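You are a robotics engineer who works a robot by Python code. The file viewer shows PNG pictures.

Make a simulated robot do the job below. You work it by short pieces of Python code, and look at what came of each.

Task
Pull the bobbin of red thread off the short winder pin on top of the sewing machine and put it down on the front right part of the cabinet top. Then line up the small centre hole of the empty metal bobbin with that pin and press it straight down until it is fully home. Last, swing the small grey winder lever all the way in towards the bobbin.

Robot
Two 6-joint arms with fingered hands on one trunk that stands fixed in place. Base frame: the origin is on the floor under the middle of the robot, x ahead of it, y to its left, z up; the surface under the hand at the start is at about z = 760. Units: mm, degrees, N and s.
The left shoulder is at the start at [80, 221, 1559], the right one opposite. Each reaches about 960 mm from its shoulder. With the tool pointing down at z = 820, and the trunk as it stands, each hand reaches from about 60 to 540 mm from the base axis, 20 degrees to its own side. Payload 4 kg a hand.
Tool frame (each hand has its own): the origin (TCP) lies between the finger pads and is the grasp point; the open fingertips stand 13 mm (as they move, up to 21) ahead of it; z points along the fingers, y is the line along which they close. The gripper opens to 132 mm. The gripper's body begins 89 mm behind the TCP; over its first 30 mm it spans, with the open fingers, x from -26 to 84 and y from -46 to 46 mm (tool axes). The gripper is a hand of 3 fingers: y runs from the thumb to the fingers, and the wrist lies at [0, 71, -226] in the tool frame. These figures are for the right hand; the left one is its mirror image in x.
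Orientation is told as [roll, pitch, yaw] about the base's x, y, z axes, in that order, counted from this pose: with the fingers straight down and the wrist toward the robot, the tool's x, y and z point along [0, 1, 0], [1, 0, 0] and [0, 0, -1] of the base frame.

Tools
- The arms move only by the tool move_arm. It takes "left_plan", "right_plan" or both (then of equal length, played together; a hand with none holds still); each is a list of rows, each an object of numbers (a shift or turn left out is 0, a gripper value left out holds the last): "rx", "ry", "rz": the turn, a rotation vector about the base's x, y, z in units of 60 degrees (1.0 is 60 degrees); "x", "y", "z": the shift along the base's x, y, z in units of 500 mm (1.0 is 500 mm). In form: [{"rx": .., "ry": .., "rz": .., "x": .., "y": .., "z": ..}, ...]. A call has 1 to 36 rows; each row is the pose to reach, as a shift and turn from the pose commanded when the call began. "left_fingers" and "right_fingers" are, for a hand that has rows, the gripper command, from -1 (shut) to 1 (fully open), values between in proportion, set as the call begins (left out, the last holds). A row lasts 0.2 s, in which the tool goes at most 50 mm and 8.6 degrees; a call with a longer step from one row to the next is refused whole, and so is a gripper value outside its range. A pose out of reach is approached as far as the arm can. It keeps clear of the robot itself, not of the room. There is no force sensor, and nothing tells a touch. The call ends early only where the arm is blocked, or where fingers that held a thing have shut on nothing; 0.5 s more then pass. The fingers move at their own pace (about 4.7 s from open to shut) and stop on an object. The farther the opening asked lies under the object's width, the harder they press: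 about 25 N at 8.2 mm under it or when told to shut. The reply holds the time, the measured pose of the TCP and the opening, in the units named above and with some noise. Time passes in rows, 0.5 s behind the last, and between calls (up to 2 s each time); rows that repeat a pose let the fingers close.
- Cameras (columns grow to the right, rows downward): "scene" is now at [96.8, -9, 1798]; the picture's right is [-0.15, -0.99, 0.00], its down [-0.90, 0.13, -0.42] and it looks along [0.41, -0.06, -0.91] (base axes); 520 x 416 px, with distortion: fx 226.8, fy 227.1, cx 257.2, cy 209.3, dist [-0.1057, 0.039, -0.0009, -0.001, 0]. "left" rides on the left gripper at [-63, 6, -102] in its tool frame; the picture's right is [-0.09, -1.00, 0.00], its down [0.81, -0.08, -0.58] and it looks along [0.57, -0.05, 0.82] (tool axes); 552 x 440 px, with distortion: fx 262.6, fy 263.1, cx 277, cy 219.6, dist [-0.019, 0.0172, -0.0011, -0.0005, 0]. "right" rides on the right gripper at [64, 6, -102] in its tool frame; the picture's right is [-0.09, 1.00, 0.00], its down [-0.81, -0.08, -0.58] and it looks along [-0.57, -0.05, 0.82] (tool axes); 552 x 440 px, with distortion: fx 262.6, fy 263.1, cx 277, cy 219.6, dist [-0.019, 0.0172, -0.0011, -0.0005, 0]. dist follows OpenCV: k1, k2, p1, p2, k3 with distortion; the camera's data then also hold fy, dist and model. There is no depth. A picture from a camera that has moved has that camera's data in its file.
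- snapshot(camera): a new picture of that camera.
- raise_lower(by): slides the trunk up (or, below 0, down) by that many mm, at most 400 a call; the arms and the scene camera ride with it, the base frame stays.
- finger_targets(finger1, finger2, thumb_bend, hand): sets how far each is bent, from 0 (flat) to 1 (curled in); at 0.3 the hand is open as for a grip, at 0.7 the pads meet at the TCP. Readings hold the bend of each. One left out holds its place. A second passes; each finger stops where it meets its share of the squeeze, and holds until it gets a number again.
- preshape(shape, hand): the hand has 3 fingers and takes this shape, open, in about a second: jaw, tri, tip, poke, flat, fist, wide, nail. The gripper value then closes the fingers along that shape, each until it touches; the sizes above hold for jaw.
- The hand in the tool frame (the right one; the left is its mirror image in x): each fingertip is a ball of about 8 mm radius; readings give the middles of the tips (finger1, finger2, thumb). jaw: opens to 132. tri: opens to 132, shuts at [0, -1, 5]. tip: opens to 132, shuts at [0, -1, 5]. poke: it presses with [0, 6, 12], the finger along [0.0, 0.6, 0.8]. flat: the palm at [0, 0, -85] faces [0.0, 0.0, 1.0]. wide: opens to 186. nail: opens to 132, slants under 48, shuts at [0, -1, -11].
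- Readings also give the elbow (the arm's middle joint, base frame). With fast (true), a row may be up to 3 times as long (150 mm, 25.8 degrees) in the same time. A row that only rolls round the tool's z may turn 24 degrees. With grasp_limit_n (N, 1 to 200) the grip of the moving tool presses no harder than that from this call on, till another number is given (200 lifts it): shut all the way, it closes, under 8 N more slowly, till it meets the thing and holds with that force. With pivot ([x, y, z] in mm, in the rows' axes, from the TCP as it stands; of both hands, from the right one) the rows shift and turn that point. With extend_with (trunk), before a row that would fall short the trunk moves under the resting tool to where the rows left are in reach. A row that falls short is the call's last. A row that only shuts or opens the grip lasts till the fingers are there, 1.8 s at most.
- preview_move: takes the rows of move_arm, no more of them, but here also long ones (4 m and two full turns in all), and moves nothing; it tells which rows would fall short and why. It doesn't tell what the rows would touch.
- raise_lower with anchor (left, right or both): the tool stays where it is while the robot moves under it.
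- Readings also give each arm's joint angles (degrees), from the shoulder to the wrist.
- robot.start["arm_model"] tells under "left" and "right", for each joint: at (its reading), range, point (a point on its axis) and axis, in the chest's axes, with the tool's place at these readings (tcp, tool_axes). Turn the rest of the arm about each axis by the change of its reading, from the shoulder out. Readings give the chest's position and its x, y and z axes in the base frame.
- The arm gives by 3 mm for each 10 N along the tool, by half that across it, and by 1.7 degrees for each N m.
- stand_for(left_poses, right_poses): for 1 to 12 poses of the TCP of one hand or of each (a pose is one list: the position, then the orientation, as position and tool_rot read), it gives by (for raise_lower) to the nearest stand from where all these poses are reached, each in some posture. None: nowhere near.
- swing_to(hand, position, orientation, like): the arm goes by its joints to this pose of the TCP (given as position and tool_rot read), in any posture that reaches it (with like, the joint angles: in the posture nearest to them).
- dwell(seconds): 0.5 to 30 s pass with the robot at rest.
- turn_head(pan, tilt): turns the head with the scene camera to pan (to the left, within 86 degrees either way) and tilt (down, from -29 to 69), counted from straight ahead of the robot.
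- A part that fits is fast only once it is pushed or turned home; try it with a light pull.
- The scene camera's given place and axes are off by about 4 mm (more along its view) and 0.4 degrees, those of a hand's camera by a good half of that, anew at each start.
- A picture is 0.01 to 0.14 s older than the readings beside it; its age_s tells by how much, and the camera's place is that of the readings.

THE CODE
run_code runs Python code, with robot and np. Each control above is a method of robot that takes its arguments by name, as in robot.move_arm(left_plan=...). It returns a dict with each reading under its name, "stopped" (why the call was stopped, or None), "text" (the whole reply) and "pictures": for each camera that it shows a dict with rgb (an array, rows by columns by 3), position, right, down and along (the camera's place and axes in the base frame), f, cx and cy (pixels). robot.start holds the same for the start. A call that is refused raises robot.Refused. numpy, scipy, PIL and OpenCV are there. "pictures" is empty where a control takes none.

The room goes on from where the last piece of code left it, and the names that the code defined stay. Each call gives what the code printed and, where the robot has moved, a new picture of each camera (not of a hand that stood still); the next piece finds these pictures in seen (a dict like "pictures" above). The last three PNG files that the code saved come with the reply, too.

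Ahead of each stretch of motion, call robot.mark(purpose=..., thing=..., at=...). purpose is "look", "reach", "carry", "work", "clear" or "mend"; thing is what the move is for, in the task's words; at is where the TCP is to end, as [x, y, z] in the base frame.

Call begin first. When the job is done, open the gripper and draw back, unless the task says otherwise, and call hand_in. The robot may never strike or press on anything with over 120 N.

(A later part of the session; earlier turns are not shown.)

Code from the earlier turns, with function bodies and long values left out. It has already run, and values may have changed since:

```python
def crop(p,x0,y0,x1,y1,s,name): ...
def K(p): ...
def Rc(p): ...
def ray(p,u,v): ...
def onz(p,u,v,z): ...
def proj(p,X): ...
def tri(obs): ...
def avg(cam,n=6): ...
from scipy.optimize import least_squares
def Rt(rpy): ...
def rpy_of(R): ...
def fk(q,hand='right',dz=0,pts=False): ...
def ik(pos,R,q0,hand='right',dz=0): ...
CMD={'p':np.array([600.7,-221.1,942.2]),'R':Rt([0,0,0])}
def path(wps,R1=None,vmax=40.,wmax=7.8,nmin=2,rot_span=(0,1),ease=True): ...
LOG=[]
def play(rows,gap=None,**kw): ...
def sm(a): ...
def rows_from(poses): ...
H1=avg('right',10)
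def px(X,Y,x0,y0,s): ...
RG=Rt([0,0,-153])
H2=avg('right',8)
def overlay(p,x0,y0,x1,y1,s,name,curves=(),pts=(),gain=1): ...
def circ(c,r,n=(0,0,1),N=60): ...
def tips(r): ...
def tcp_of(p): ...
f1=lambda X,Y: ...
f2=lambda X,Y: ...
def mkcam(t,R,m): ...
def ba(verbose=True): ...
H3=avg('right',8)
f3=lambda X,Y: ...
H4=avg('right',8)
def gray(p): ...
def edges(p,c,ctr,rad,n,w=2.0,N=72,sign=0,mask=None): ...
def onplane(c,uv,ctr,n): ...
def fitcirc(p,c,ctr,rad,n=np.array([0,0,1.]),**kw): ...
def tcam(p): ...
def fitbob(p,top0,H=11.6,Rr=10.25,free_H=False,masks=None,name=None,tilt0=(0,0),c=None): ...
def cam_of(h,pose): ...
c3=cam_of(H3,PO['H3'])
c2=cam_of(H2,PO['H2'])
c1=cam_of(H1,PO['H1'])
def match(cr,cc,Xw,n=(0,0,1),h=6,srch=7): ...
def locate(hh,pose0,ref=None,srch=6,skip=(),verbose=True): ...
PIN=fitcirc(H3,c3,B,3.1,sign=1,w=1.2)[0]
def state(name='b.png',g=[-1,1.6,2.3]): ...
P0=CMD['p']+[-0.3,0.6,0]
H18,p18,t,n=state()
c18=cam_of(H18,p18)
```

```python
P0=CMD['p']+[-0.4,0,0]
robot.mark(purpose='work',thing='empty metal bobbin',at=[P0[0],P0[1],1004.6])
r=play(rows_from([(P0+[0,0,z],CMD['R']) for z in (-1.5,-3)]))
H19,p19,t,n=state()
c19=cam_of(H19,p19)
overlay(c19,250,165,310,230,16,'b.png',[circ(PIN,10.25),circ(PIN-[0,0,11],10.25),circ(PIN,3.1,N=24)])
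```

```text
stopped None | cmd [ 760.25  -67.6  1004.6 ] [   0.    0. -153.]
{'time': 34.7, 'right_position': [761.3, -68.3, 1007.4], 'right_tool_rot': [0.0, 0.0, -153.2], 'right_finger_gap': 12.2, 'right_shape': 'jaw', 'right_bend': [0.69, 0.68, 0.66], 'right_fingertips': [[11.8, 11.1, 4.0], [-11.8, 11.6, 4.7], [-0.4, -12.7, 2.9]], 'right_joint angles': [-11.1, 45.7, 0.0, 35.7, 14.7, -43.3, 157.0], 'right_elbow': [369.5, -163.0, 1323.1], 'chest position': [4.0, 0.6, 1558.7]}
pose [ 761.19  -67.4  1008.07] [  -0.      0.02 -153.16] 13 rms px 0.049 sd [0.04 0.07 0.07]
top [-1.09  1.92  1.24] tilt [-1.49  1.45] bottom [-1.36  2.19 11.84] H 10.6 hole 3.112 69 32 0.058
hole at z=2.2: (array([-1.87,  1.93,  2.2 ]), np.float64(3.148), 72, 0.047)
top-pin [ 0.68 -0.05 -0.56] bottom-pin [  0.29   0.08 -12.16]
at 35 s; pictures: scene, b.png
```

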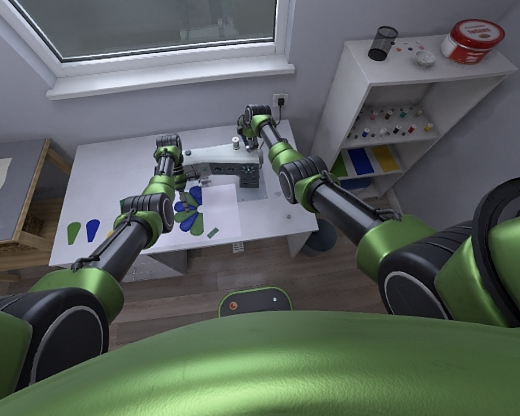

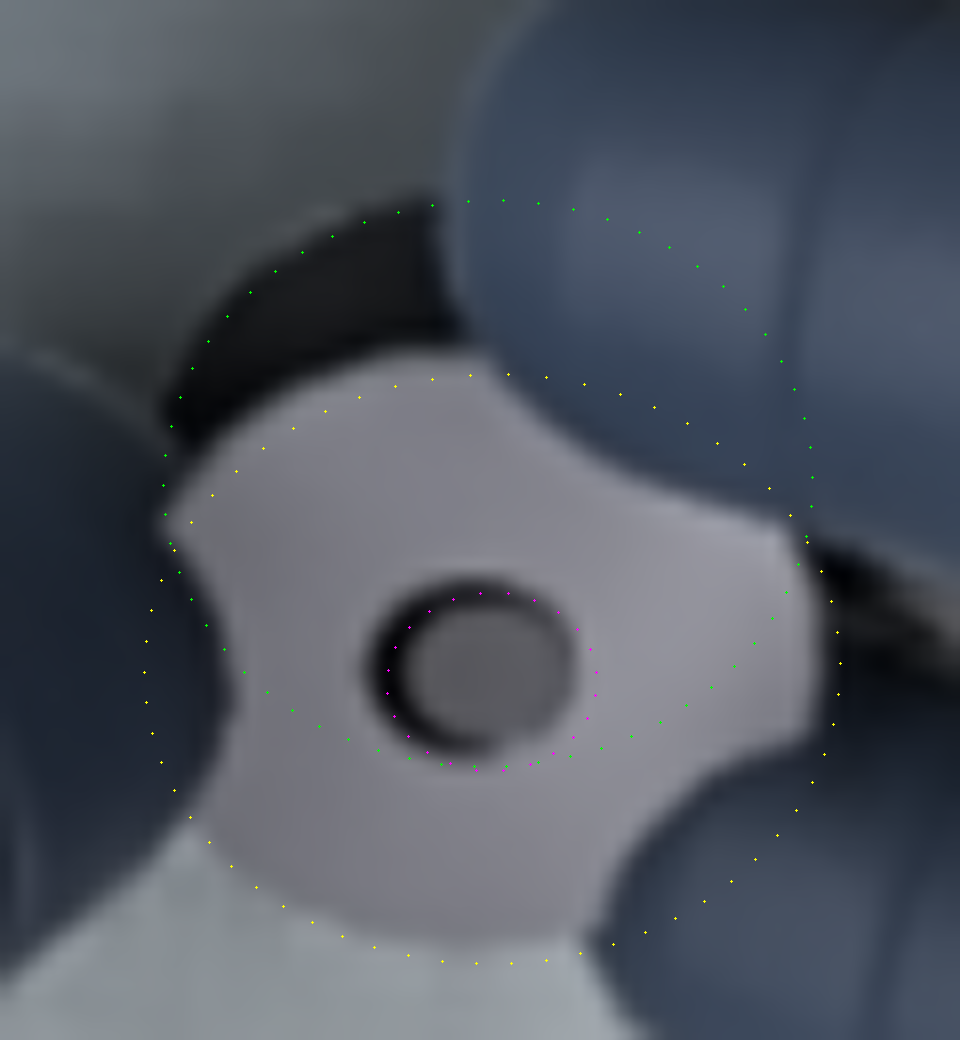

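```python
P0=CMD['p']+[-0.2,0,0]
robot.mark(purpose='work',thing='empty metal bobbin',at=[P0[0],P0[1],1010.5])
r=play(rows_from([(P0+[0,0,z],CMD['R']) for z in (3,5,5.9)]))
H20,p20,t,n=state()
c20=cam_of(H20,p20)
overlay(c20,250,165,310,230,16,'b.png',[circ(PIN,10.25),circ(PIN-[0,0,11],10.25),circ(PIN,3.1,N=24)])
```

```text
stopped None | cmd [ 760.05  -67.6  1010.5 ] [   0.    0. -153.]
{'time': 35.4, 'right_position': [761.5, -68.0, 1007.8], 'right_tool_rot': [0.0, -0.2, -153.2], 'right_finger_gap': 11.8, 'right_shape': 'jaw', 'right_bend': [0.69, 0.67, 0.66], 'right_fingertips': [[11.8, 11.1, 4.0], [-11.5, 12.3, 4.8], [-0.4, -12.7, 2.9]], 'right_joint angles': [-11.1, 45.0, 0.0, 37.3, 14.4, -44.3, 157.4], 'right_elbow': [366.7, -166.2, 1321.6], 'chest position': [5.9, 0.5, 1558.4]}
pose [ 761.14  -67.47 1009.09] [   0.     -0.07 -153.15] 13 rms px 0.059 sd [0.04 0.08 0.07]
top [-1.25  2.07  2.2 ] tilt [-1.06  0.29] bottom [-1.44  2.12 12.79] H 10.6 hole 3.139 65 31 0.066
hole at z=2.2: (array([-1.39,  2.11,  2.2 ]), np.float64(3.154), 72, 0.044)
top-pin [ 0.43 -0.05 -0.49] bottom-pin [  0.27   0.11 -12.09]
at 35 s; pictures: scene, b.png
```

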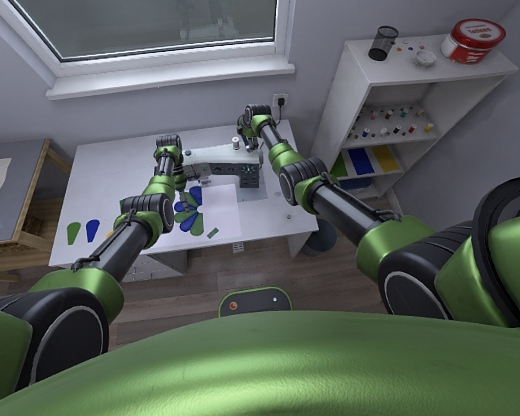

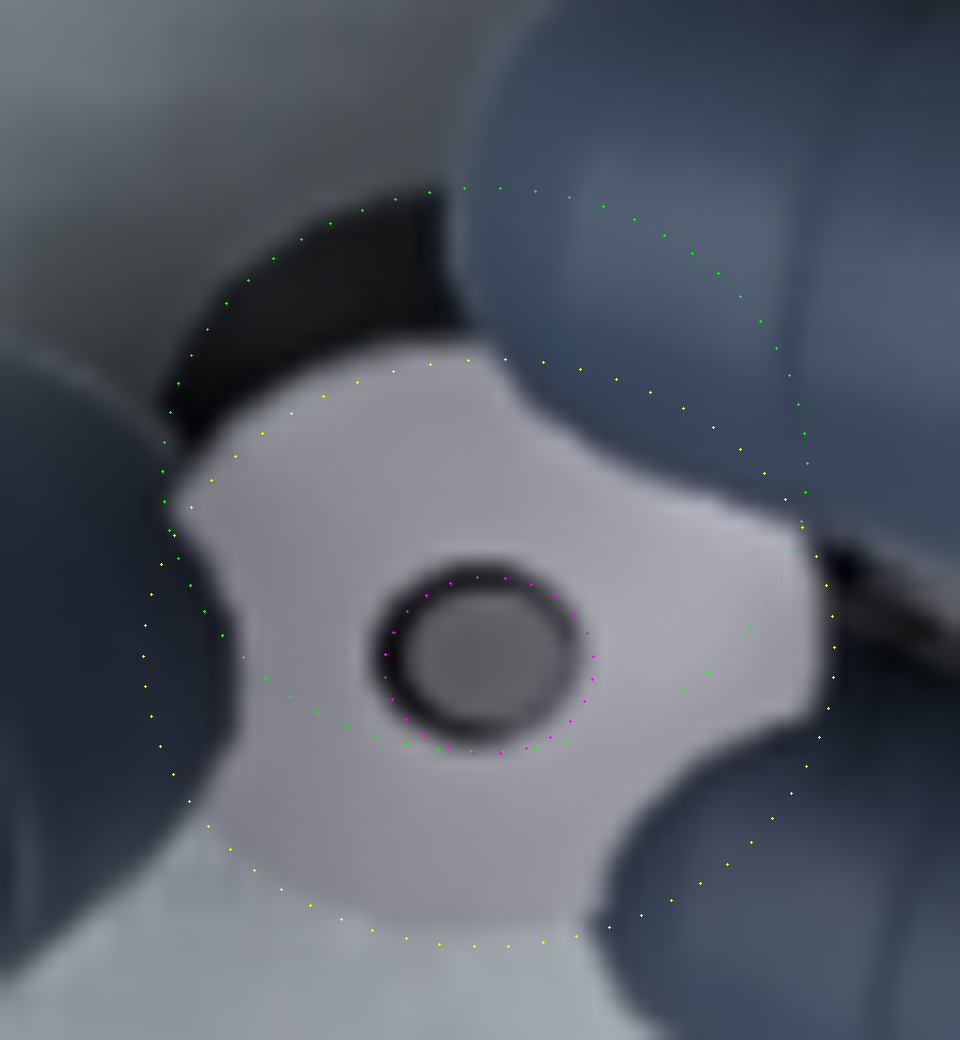

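```python
g1=lambda X,Y:px(X,Y,160,95,10); g2=lambda X,Y:px(X,Y,190,100,6)
for a,b,c_ in [((210,228),(331,103),(402,270)),((226,340),(357,205),(419,356)),((662,375),(740,148),(740,311)),((657,250),(722,50),(728,220))]:
    print(tri([(c1,*g1(*a)),(c2,*g2(*b)),(c3,*f3(*c_))]))
crop(H3,230,100,340,160,11,'a.png'); crop(H1,170,100,240,145,16,'b.png'); crop(H2,230,90,330,145,12,'c.png')
```

```text
(array([ 785.86,  -91.92, 1003.62]), [array([-0.05, -0.52]), array([ 0.29, -0.06]), array([-0.16,  0.97])])
(array([ 781.36,  -84.52, 1003.85]), [array([-0.01,  0.23]), array([-0.33, -0.2 ]), array([ 0.37, -0.15])])
(array([ 752.9 , -102.56, 1008.1 ]), [array([0.03, 0.14]), array([-0.1 , -0.29]), array([0.04, 0.12])])
(array([ 757.34, -109.11, 1004.97]), [array([0.1 , 0.59]), array([ 0.03, -1.6 ]), array([-0.34,  0.94])])
at 35 s; pictures: a.png, b.png, c.png
```

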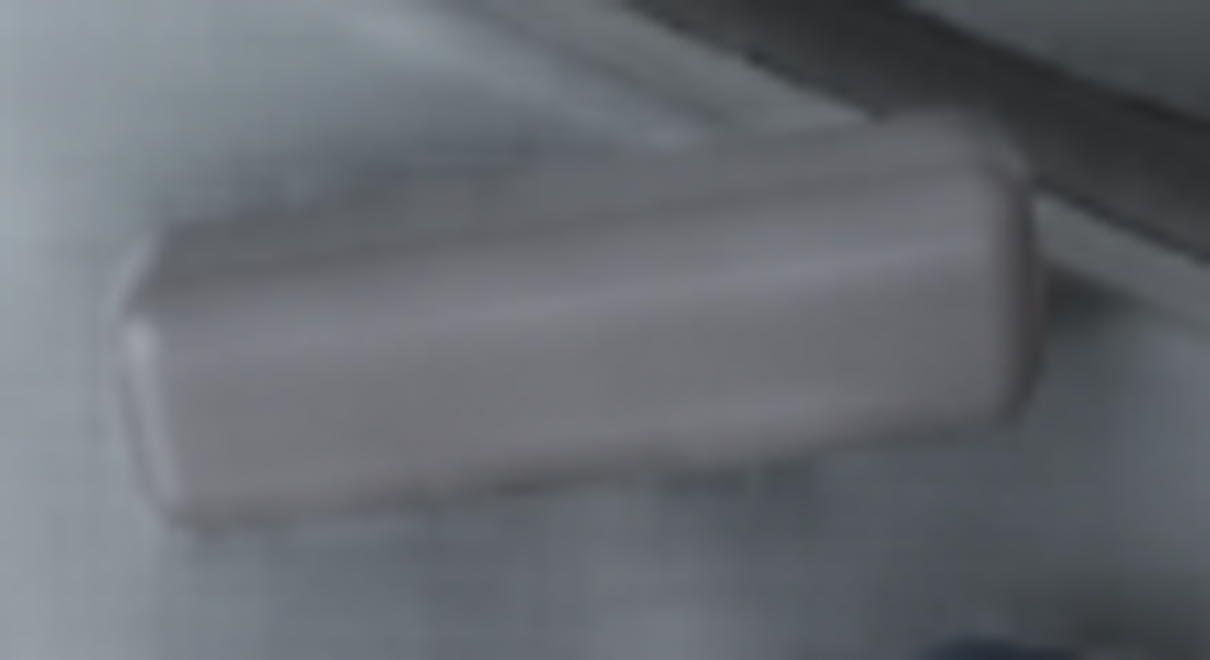

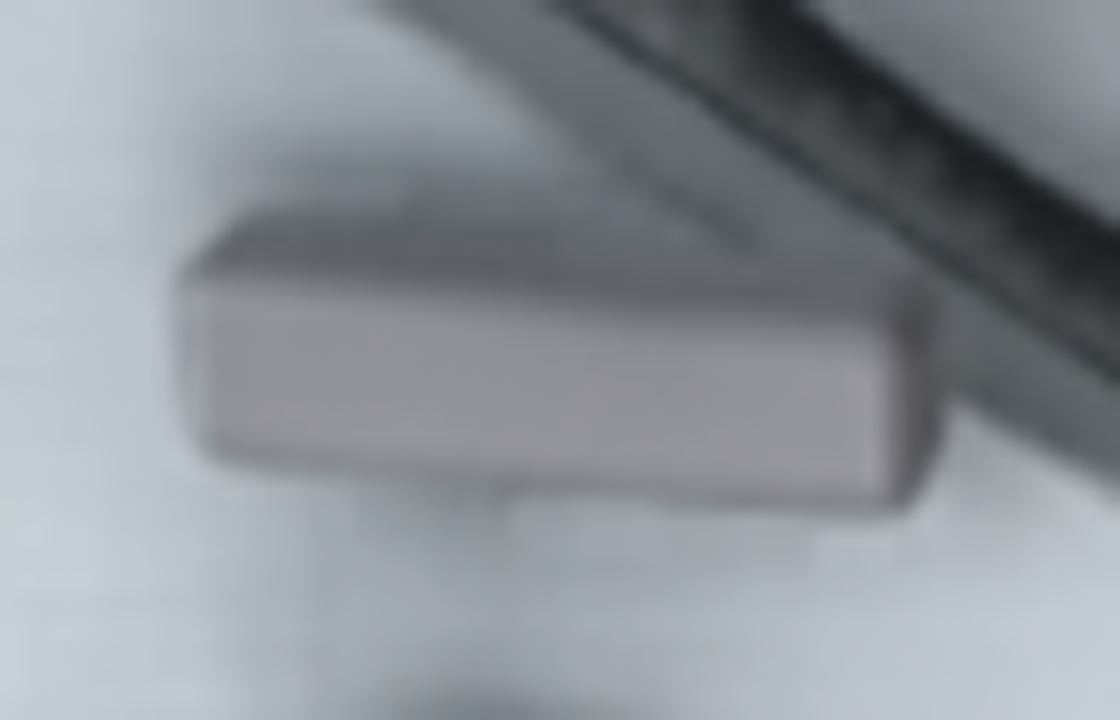

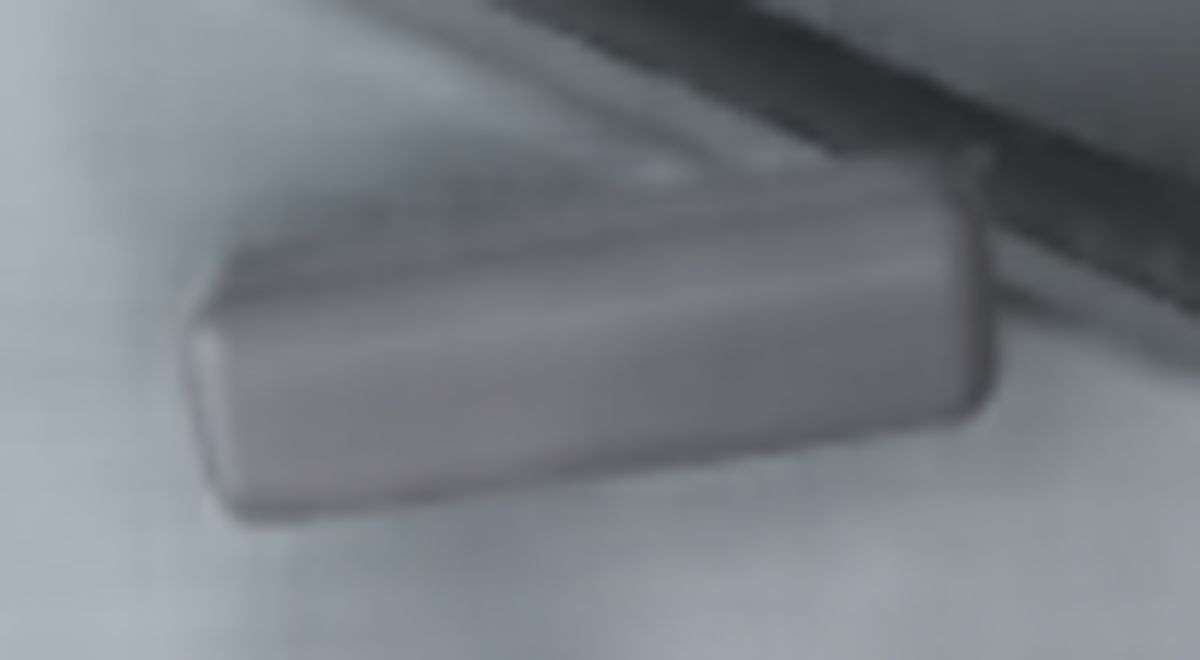

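```python
robot.mark(purpose='clear',thing='empty metal bobbin',at=[760,-67.6,1032])
r=play(rows_from([(CMD['p']+[0,0,-.7],CMD['R'])]*3),gap=36)
ft=np.array(r['right_fingertips'])
if ft[0,1]>18 and ft[1,1]>18 and ft[2,1]<-19:
    PV=np.array([781,-90.5,0]); TH=np.array([0,-26.5,4.])
    def thumb_at(ang,off,rad=24,z=1004.6):
        a=np.radians(210-ang); d=np.array([np.cos(a),np.sin(a),0]); n=np.array([-d[1],d[0],0])
        return PV+rad*d+off*n+[0,0,z]-RG@TH
    T=thumb_at(0,19,z=1016); print(T)
    robot.mark(purpose='reach',thing='grey winder lever',at=thumb_at(0,19).tolist())
    p=CMD['p']
    r=play(path([p+[0,0,14],p+[-1,-6,26],[T[0]+2,T[1]+12,1034],T],vmax=16))
```

```text
stopped None | cmd [ 760.05  -67.6  1009.8 ] [   0.    0. -153.]
{'time': 37.0, 'right_position': [761.4, -68.2, 1007.5], 'right_tool_rot': [0.0, -0.1, -153.2], 'right_finger_gap': 36.2, 'right_shape': 'jaw', 'right_bend': [0.59, 0.59, 0.59], 'right_fingertips': [[12.1, 25.4, 4.9], [-12.1, 25.1, 5.3], [-0.4, -27.5, 3.6]], 'right_joint angles': [-11.1, 44.9, 0.0, 37.5, 14.4, -44.3, 157.4], 'right_elbow': [365.4, -167.8, 1320.4], 'chest position': [6.1, 0.4, 1558.5]}
[ 746.1  -130.99 1020.  ]
stopped None | cmd [ 746.1  -130.99 1020.  ] [   0.    0. -153.]
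{'time': 39.4, 'right_position': [746.7, -132.4, 1020.0], 'right_tool_rot': [-0.1, -0.1, -153.2], 'right_finger_gap': 36.2, 'right_shape': 'jaw', 'right_bend': [0.59, 0.59, 0.59], 'right_fingertips': [[12.1, 25.4, 4.9], [-12.1, 25.1, 5.3], [-0.4, -27.5, 3.6]], 'right_joint angles': [-5.4, 37.9, 0.0, 52.1, 17.1, -53.2, 152.8], 'right_elbow': [337.1, -196.9, 1286.4], 'chest position': [5.9, 0.1, 1558.5]}
at 39 s; pictures: scene, right
```

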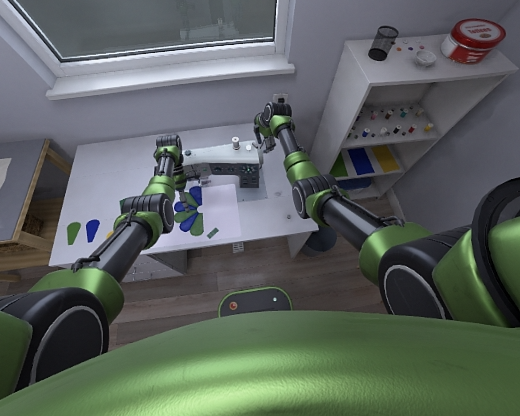

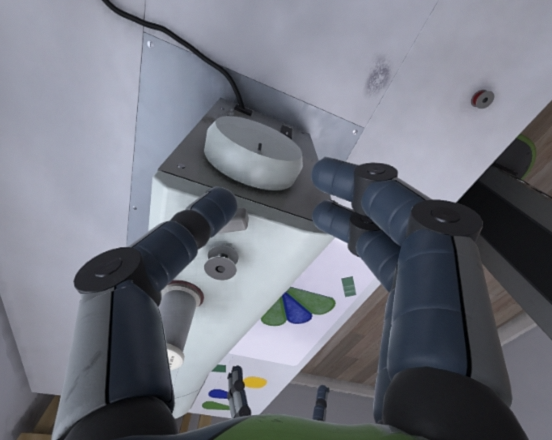

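```python
H21=avg('right',10)
p21=locate(H21,(np.array([746.4,-131.3,1020.]),Rt([-.05,-.1,-153.2])),skip=('levC','wheel','cotton','spin','shole','wt'),srch=4)
c21=cam_of(H21,p21)
def lever(ang,z):
    a=np.radians(210-ang); d=np.array([np.cos(a),np.sin(a),0]); n=np.array([-d[1],d[0],0])
    C=[PV+u*d+v*n+[0,0,z] for u,v in [(-3.5,-4.7),(30.5,-4.7),(30.5,4.7),(-3.5,4.7),(-3.5,-4.7)]]
    return np.concatenate([np.linspace(C[i],C[i+1],14) for i in range(4)])
overlay(c21,185,190,275,290,11,'a.png',[circ(PIN,10.25),circ(PIN-[0,0,11.6],10.25),lever(0,1006),lever(0,995)])
crop(H21,140,90,380,310,5,'b.png')
print('hub',tri([(c1,*f1(737,105)),(c21,260.5,146.5),(c2,*f2(883,5))]))
```

```text
pose [ 747.42 -130.9  1021.19] [   0.02   -0.14 -153.12] 6 rms px 0.046 sd [1.03 0.86 0.83]
hub (array([ 758.12, -132.07,  954.77]), [array([-0.4 ,  0.44]), array([ 0.11, -0.43]), array([ 0.34, -0.26])])
at 39 s; pictures: a.png, b.png
```

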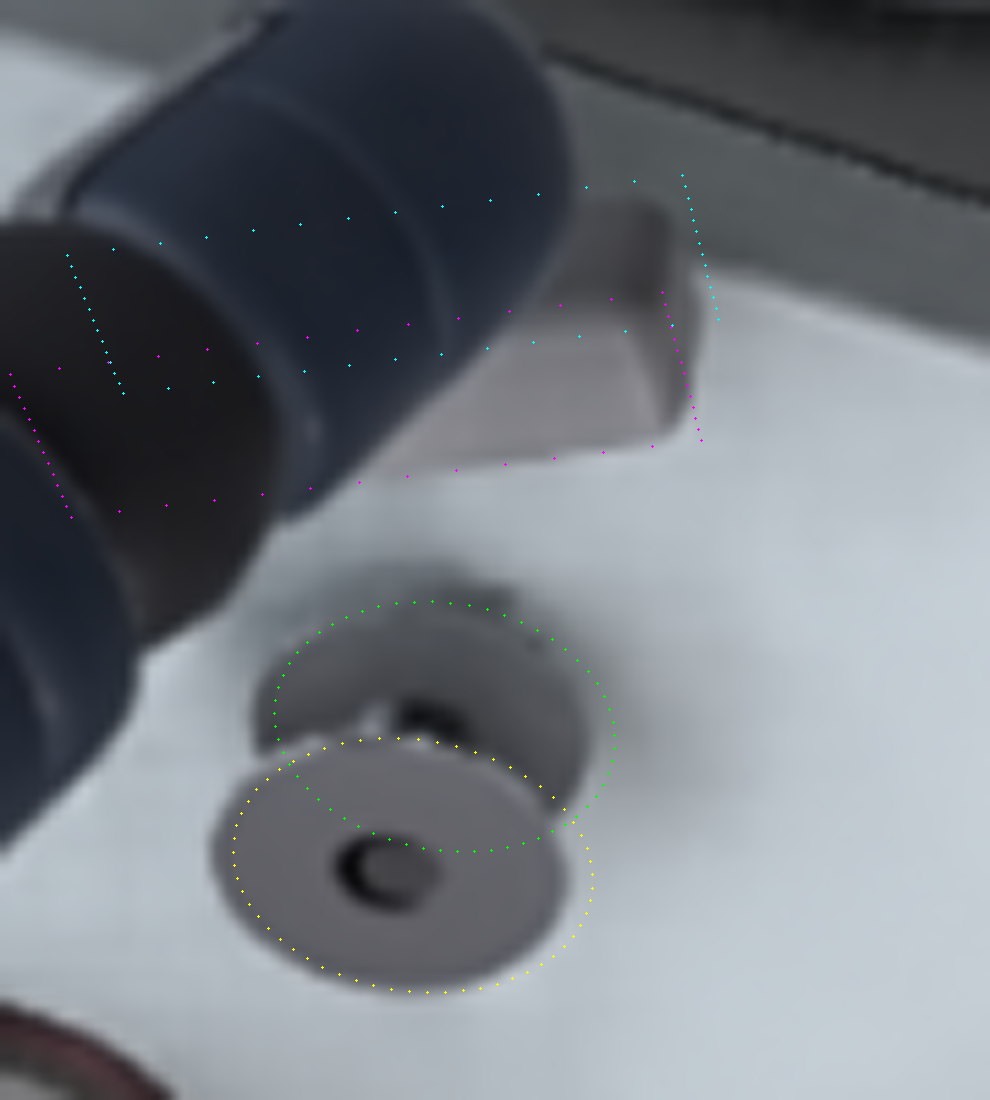

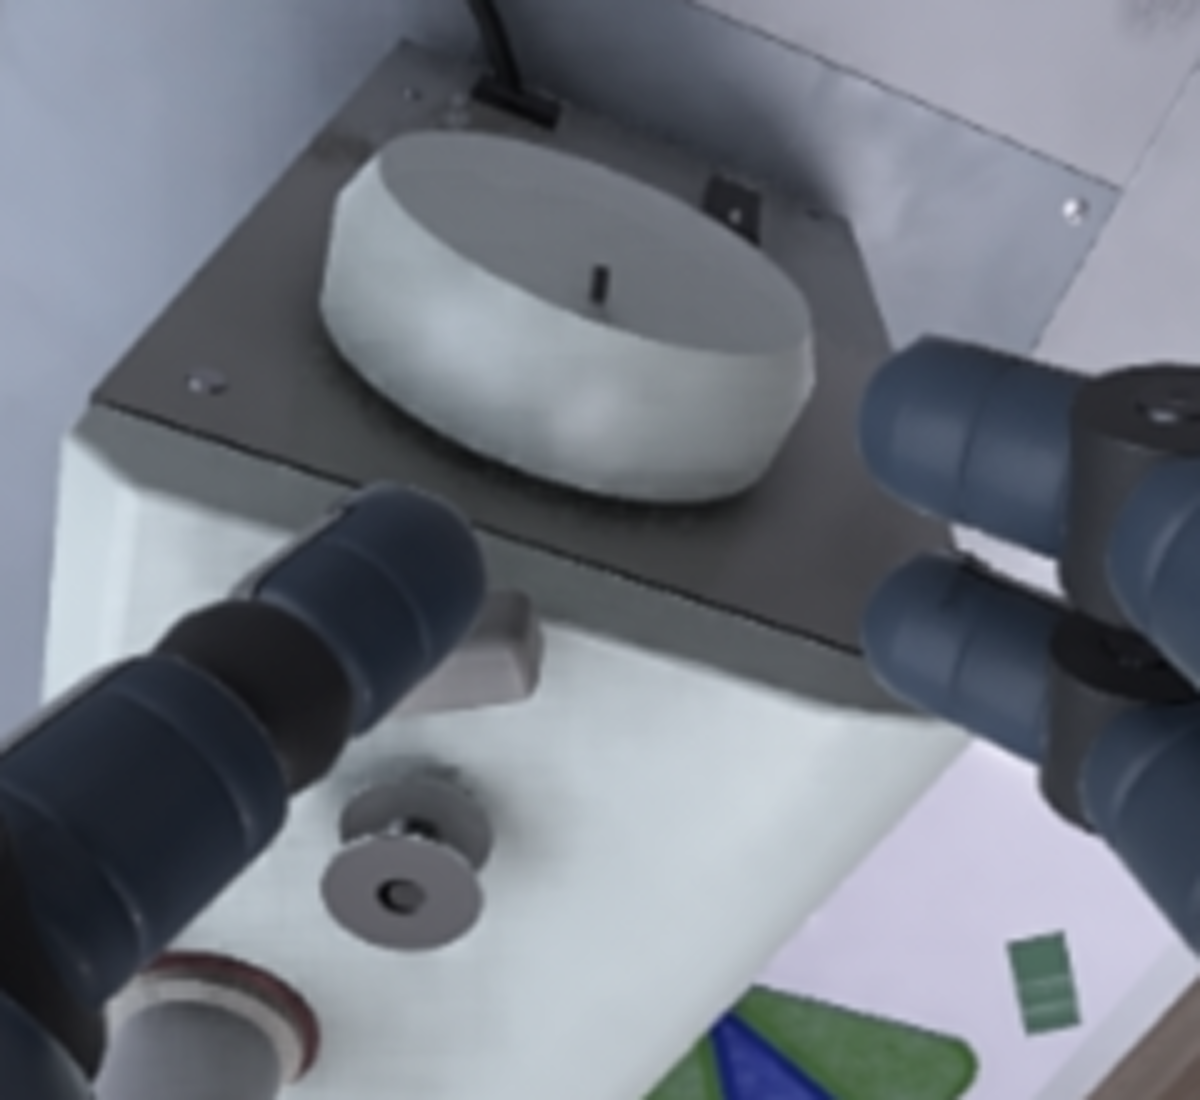

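```python
for a in [(700,672),(250,515)]:
    o,d=ray(c21,*px(*a,140,90,5)); top=o+d*(-104.3-o[1])/d[1]; print('lid edge',top)
ZT=max(1004.3,top[2]+10.5); print(ZT)
wps=[thumb_at(0,19,z=ZT+5),thumb_at(0,17.5,z=ZT)]+[thumb_at(a,13+a/45,rad=23,z=ZT) for a in (0,8,16,23,29,34)]
robot.mark(purpose='work',thing='grey winder lever',at=wps[-1].tolist())
r=play(rows_from([(w,CMD['R']) for w in wps]))
H22=avg('right',8)
p22=locate(H22,(CMD['p'].copy(),Rt(r['right_tool_rot'])),skip=('levC','wheel'),srch=7)
c22=cam_of(H22,p22)
overlay(c22,170,160,290,280,9,'a.png',[circ(PIN,10.25),lever(34,1006)])
```

```text
lid edge [ 733.91 -104.3   994.76]
lid edge [ 789.93 -104.3   992.1 ]
1004.3
stopped None | cmd [ 733.48 -114.65 1008.3 ] [   0.    0. -153.]
{'time': 41.3, 'right_position': [733.2, -116.2, 1008.0], 'right_tool_rot': [0.0, -0.1, -153.2], 'right_finger_gap': 36.2, 'right_shape': 'jaw', 'right_bend': [0.59, 0.59, 0.59], 'right_fingertips': [[12.1, 25.4, 4.9], [-12.1, 25.1, 5.3], [-0.4, -27.5, 3.6]], 'right_joint angles': [-7.0, 35.5, 0.0, 54.3, 15.9, -52.5, 154.7], 'right_elbow': [326.0, -190.3, 1273.7], 'chest position': [5.6, 0.2, 1558.5]}
pose [ 733.57 -115.07 1010.06] [   0.13   -0.11 -153.12] 5 rms px 0.099 sd [1.17 1.03 1.61]
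at 41 s; pictures: scene, right, a.png
```

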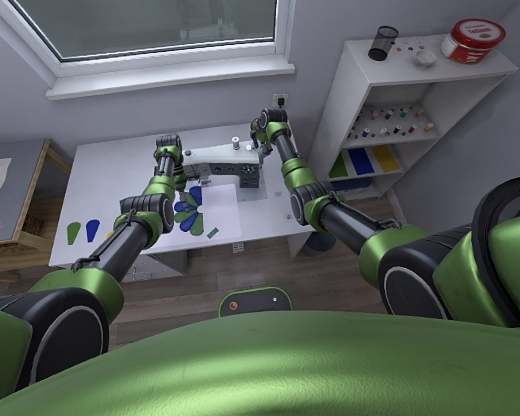

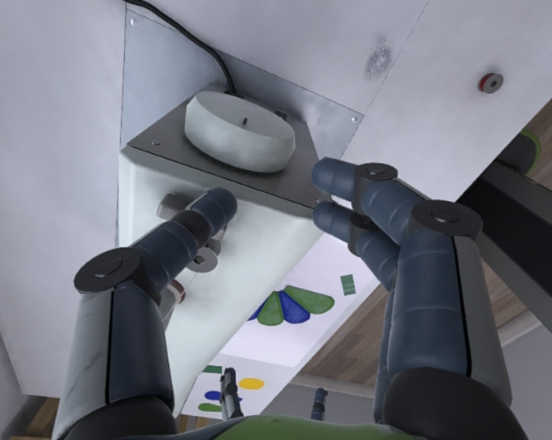

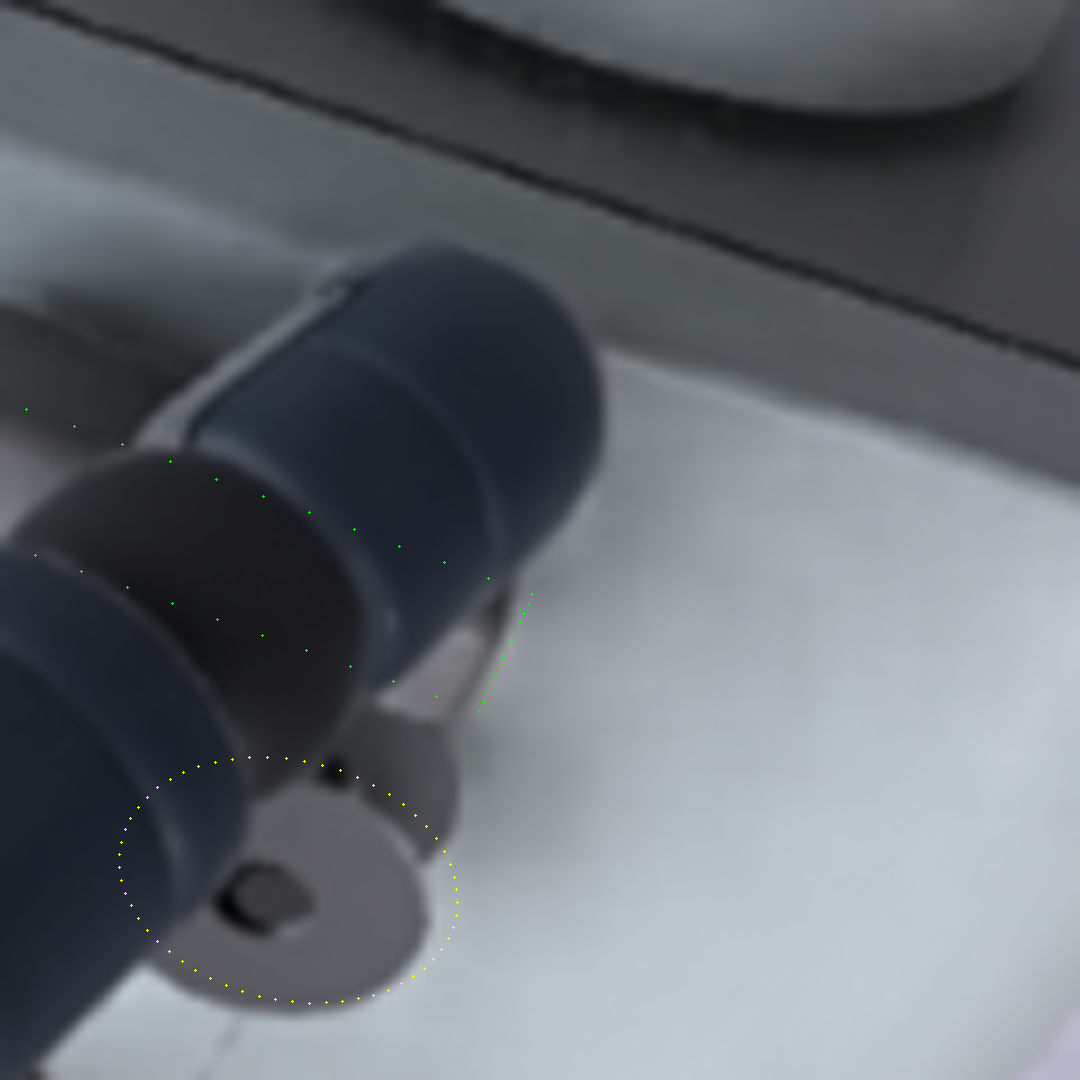

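```python
wps=[thumb_at(a,13+a/45,rad=23,z=ZT) for a in (38.5,42)]
robot.mark(purpose='work',thing='grey winder lever',at=wps[-1].tolist())
r=play(rows_from([(w,CMD['R']) for w in wps]))
print(fk(LOG[-2]['right_joint angles'])[0],fk(r['right_joint angles'])[0])
H23=avg('right',8)
crop(H22,145,180,255,280,10,'a.png'); crop(H23,145,180,255,280,10,'b.png')
```

```text
stopped None | cmd [ 731.99 -111.38 1008.3 ] [   0.    0. -153.]
{'time': 42.3, 'right_position': [731.7, -113.0, 1008.1], 'right_tool_rot': [0.0, -0.1, -153.2], 'right_finger_gap': 35.9, 'right_shape': 'jaw', 'right_bend': [0.59, 0.59, 0.59], 'right_fingertips': [[12.1, 25.4, 4.9], [-12.1, 25.1, 5.3], [-0.4, -27.5, 3.6]], 'right_joint angles': [-7.4, 35.4, 0.0, 54.5, 15.6, -52.4, 155.2], 'right_elbow': [327.6, -190.3, 1274.1], 'chest position': [5.7, 0.3, 1558.5]}
[ 729.61 -116.56 1010.6 ] [ 729.01 -112.47 1010.87]
at 42 s; pictures: scene, right, a.png, b.png
```

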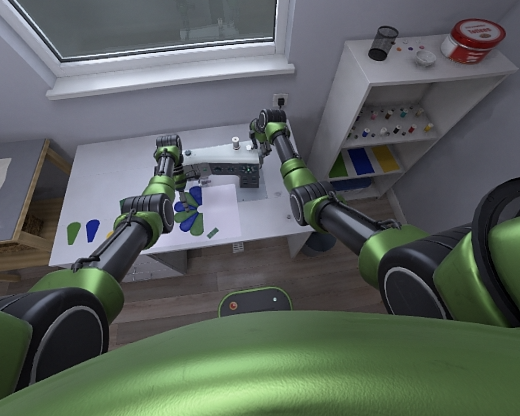

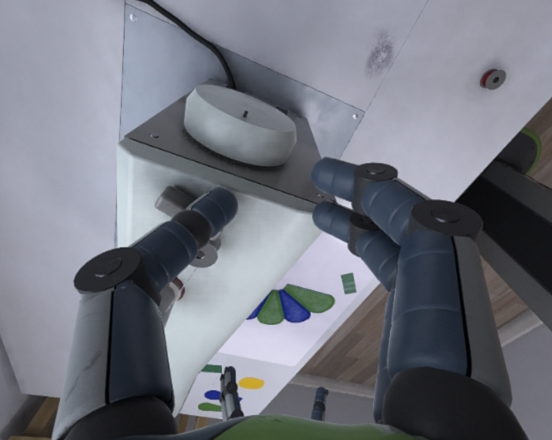

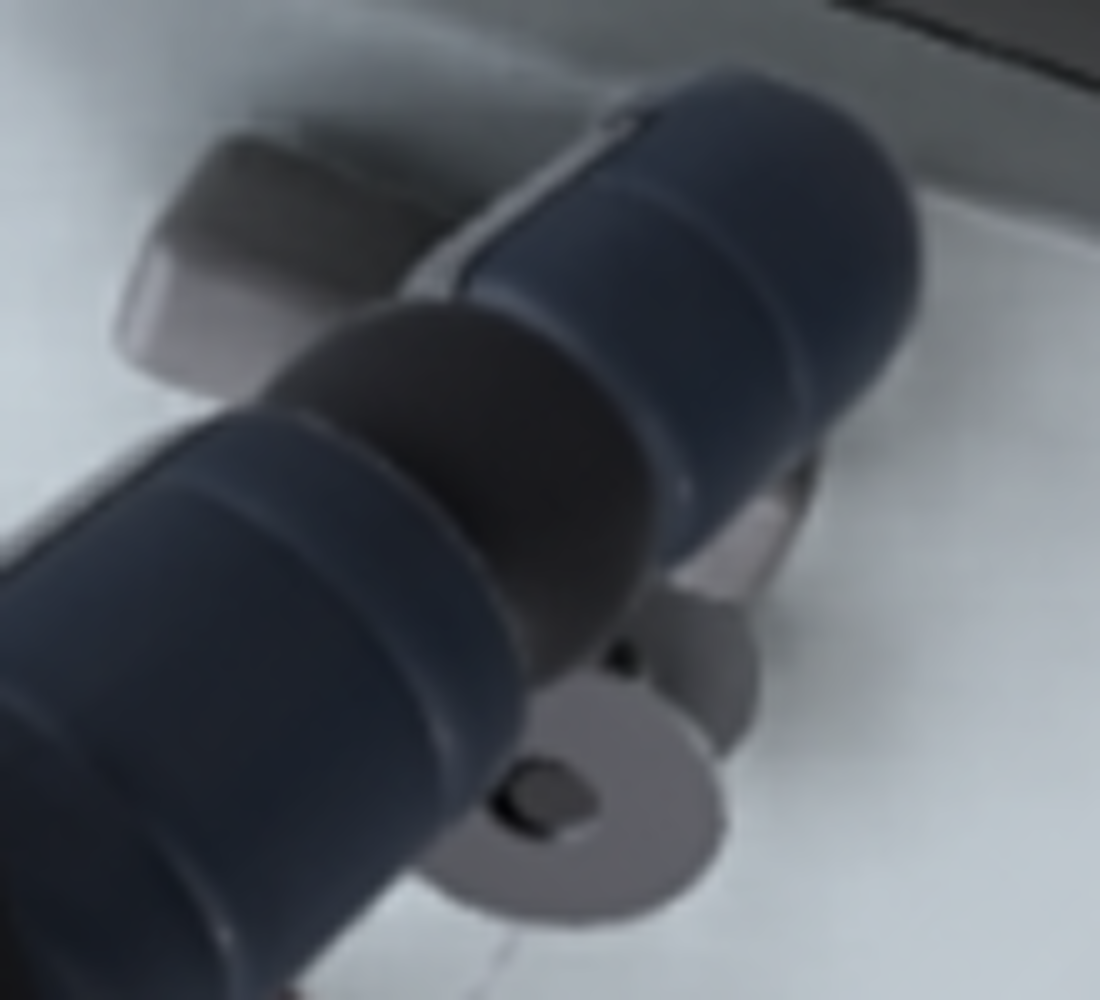

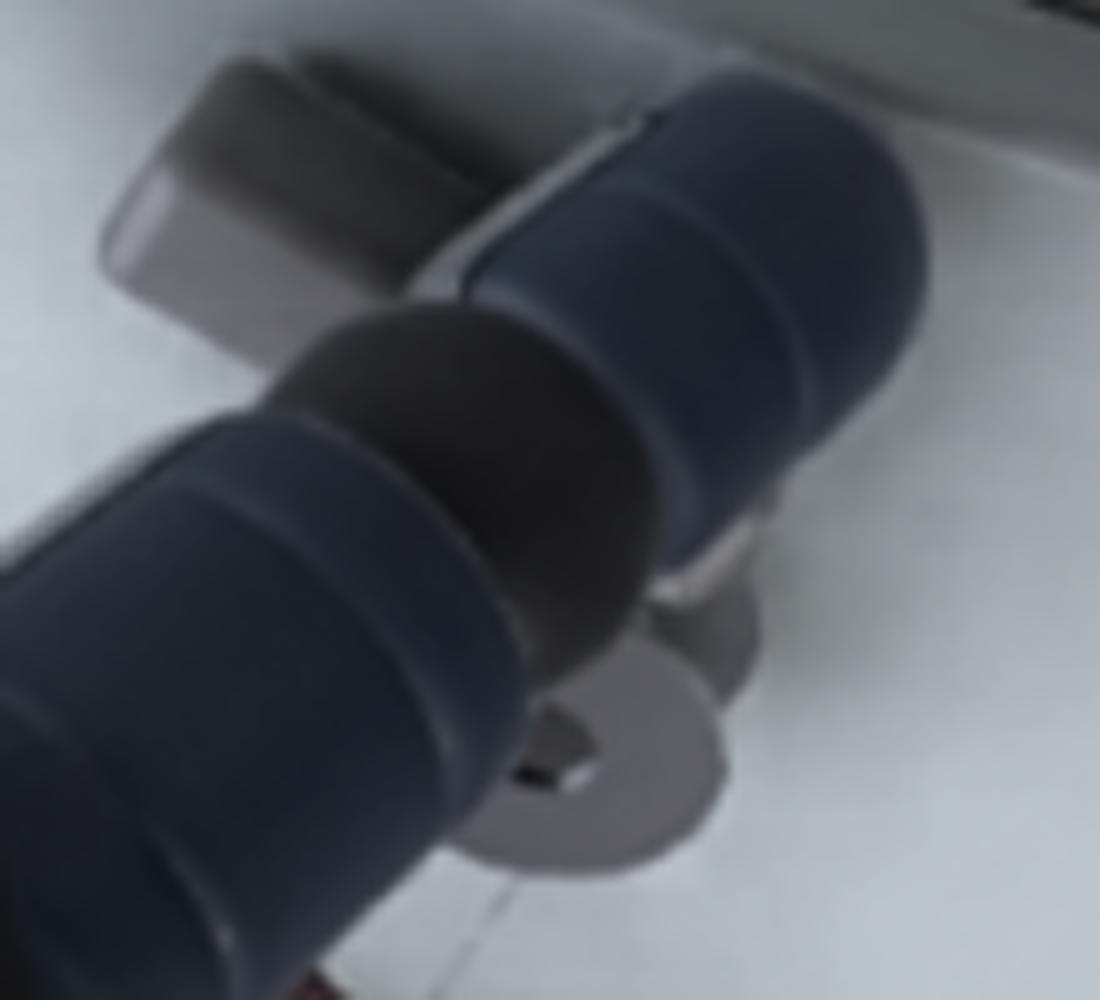

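```python
def lev(h,t0,rim,pts,org=(145,180,10)):
    R=Rt([0,-.1,-153.15]); c=cam_of(h,(t0,R))
    Q=np.array([onz(c,*px(*a,*org),1007) for a in rim])
    s=least_squares(lambda x:np.hypot(*(Q[:,:2]-x).T)-10.25,PIN[:2]).x
    a,b=[onz(c,*px(*q,*org),1005.7)[:2] for q in pts]; d=(b-a)/np.linalg.norm(b-a)
    print('bobbin',s,'edge',a,b,'swing',round(210-np.degrees(np.arctan2(d[1],d[0]))%360,1),'gap',round(abs(d[0]*(s-a)[1]-d[1]*(s-a)[0])-10.25,1))
lev(H22,np.array([733.2,-115.5,1008.7]),[(727,815),(580,926),(680,897),(450,895)],[(150,376),(720,602)])
lev(H23,np.array([731.7,-112.2,1008.7]),[(728,765),(580,877),(680,850),(470,857)],[(130,293),(660,602)])
```

```text
bobbin [759.32 -67.12] edge [783.25 -86.78] [753.43 -82.99] swing 37.2 gap 6.2
bobbin [758.69 -67.62] edge [783.27 -88.12] [754.87 -78.53] swing 48.7 gap 1.3
at 42 s; pictures: none, as the robot has not moved
```

```python
T=CMD['p']+2.0*np.array([.2,.98,0])
robot.mark(purpose='work',thing='grey winder lever',at=T.tolist())
r=play(rows_from([(T,CMD['R'])]))
print(fk(r['right_joint angles'])[0])
H24=avg('right',8)
crop(H24,145,180,255,280,10,'b.png')
```

```text
stopped None | cmd [ 732.39 -109.42 1008.3 ] [   0.    0. -153.]
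{'time': 43.0, 'right_position': [732.4, -111.5, 1007.3], 'right_tool_rot': [0.1, -0.1, -153.3], 'right_finger_gap': 35.7, 'right_shape': 'jaw', 'right_bend': [0.59, 0.59, 0.6], 'right_fingertips': [[12.1, 25.4, 4.9], [-12.1, 25.1, 5.3], [-0.1, -26.1, 4.2]], 'right_joint angles': [-7.5, 35.4, 0.0, 54.4, 15.5, -52.4, 155.5], 'right_elbow': [325.2, -186.6, 1272.8], 'chest position': [3.6, -0.7, 1559.6]}
[ 728.2  -111.37 1010.12]
at 43 s; pictures: scene, b.png
```

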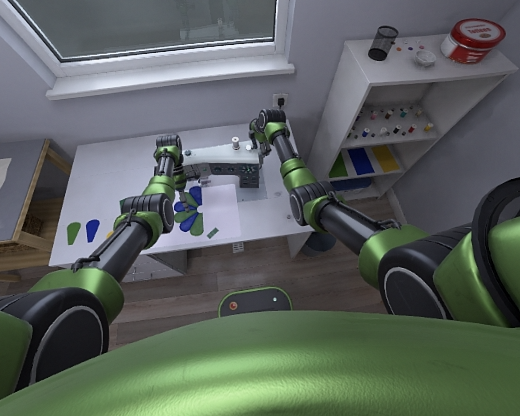

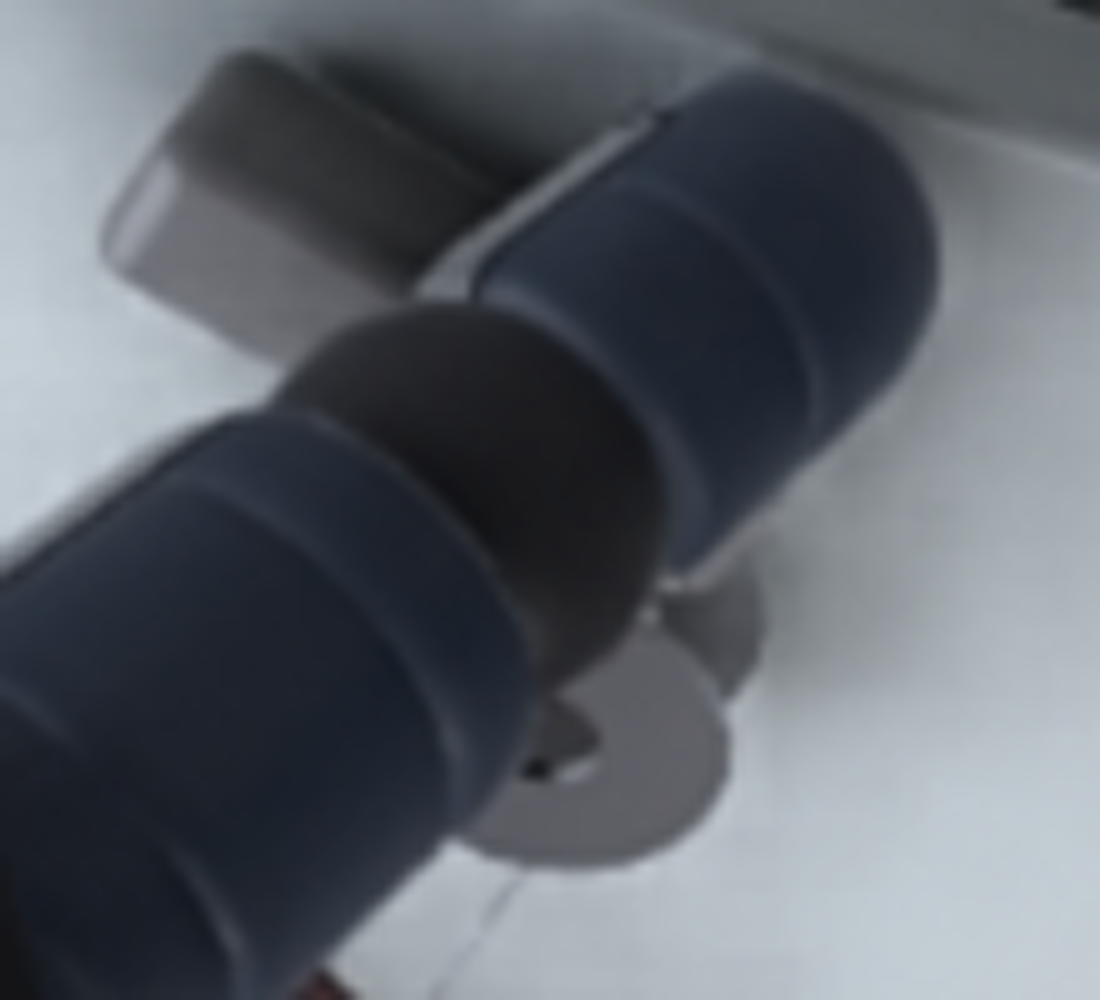

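```python
p=CMD['p'].copy(); T=np.array([712,-150,1120.])
robot.mark(purpose='clear',thing='grey winder lever',at=T.tolist())
r=play(rows_from([(p+d,CMD['R']) for d in ([-1.5,-5,0.5],[-3.5,-10,8],[-6,-15,25],[-9,-20,45])]))
H25=avg('right',6)
r=play(path([T],vmax=18),gap=132)
```

```text
stopped None | cmd [ 723.39 -129.42 1053.3 ] [   0.    0. -153.]
{'time': 44.5, 'right_position': [723.5, -131.1, 1052.4], 'right_tool_rot': [0.0, -0.1, -153.1], 'right_finger_gap': 36.9, 'right_shape': 'jaw', 'right_bend': [0.59, 0.59, 0.59], 'right_fingertips': [[12.1, 25.4, 4.9], [-12.1, 25.1, 5.3], [-0.2, -27.4, 3.6]], 'right_joint angles': [-5.8, 32.8, 0.0, 66.2, 15.2, -61.7, 156.3], 'right_elbow': [314.6, -195.5, 1262.0], 'chest position': [4.8, 0.8, 1558.6]}
stopped None | cmd [ 712. -150. 1120.] [   0.    0. -153.]
{'time': 46.2, 'right_position': [712.1, -152.0, 1120.3], 'right_tool_rot': [0.0, -0.1, -153.1], 'right_finger_gap': 131.4, 'right_shape': 'jaw', 'right_bend': [0.3, 0.3, 0.3], 'right_fingertips': [[11.7, 74.6, 5.2], [-11.8, 73.5, 4.2], [-0.1, -74.3, 4.2]], 'right_joint angles': [-3.8, 32.4, 0.0, 78.4, 15.2, -73.5, 157.5], 'right_elbow': [312.8, -206.7, 1261.9], 'chest position': [4.8, 0.7, 1558.6]}
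at 46 s; pictures: scene, right
```

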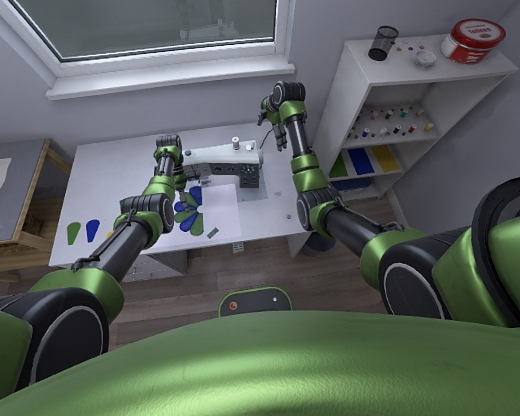

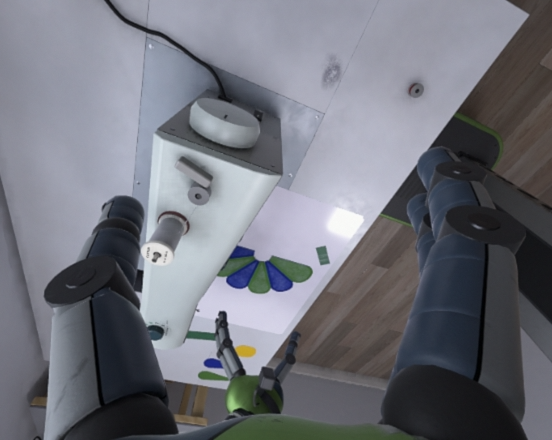

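```python
H26=avg('right',8); S2=avg('scene',8)
c26=cam_of(H26,(np.array(r['right_position']),Rt(r['right_tool_rot'])))
u=proj(c26,PIN+[8,-10,0])[0].astype(int)
overlay(c26,u[0]-40,u[1]-40,u[0]+40,u[1]+40,12,'a.png',[lever(48,1006)])
c25=cam_of(H25,tcp_of(H25)); u=proj(c25,PIN+[8,-10,0])[0].astype(int)
crop(H25,u[0]-50,u[1]-50,u[0]+50,u[1]+50,10,'c.png')
crop(S2,160,110,330,260,6,'b.png')
print('red',onz(S2,288.5,215.7,771))
```

```text
red [ 505.87 -226.13  771.  ]
at 46 s; pictures: a.png, c.png, b.png
```

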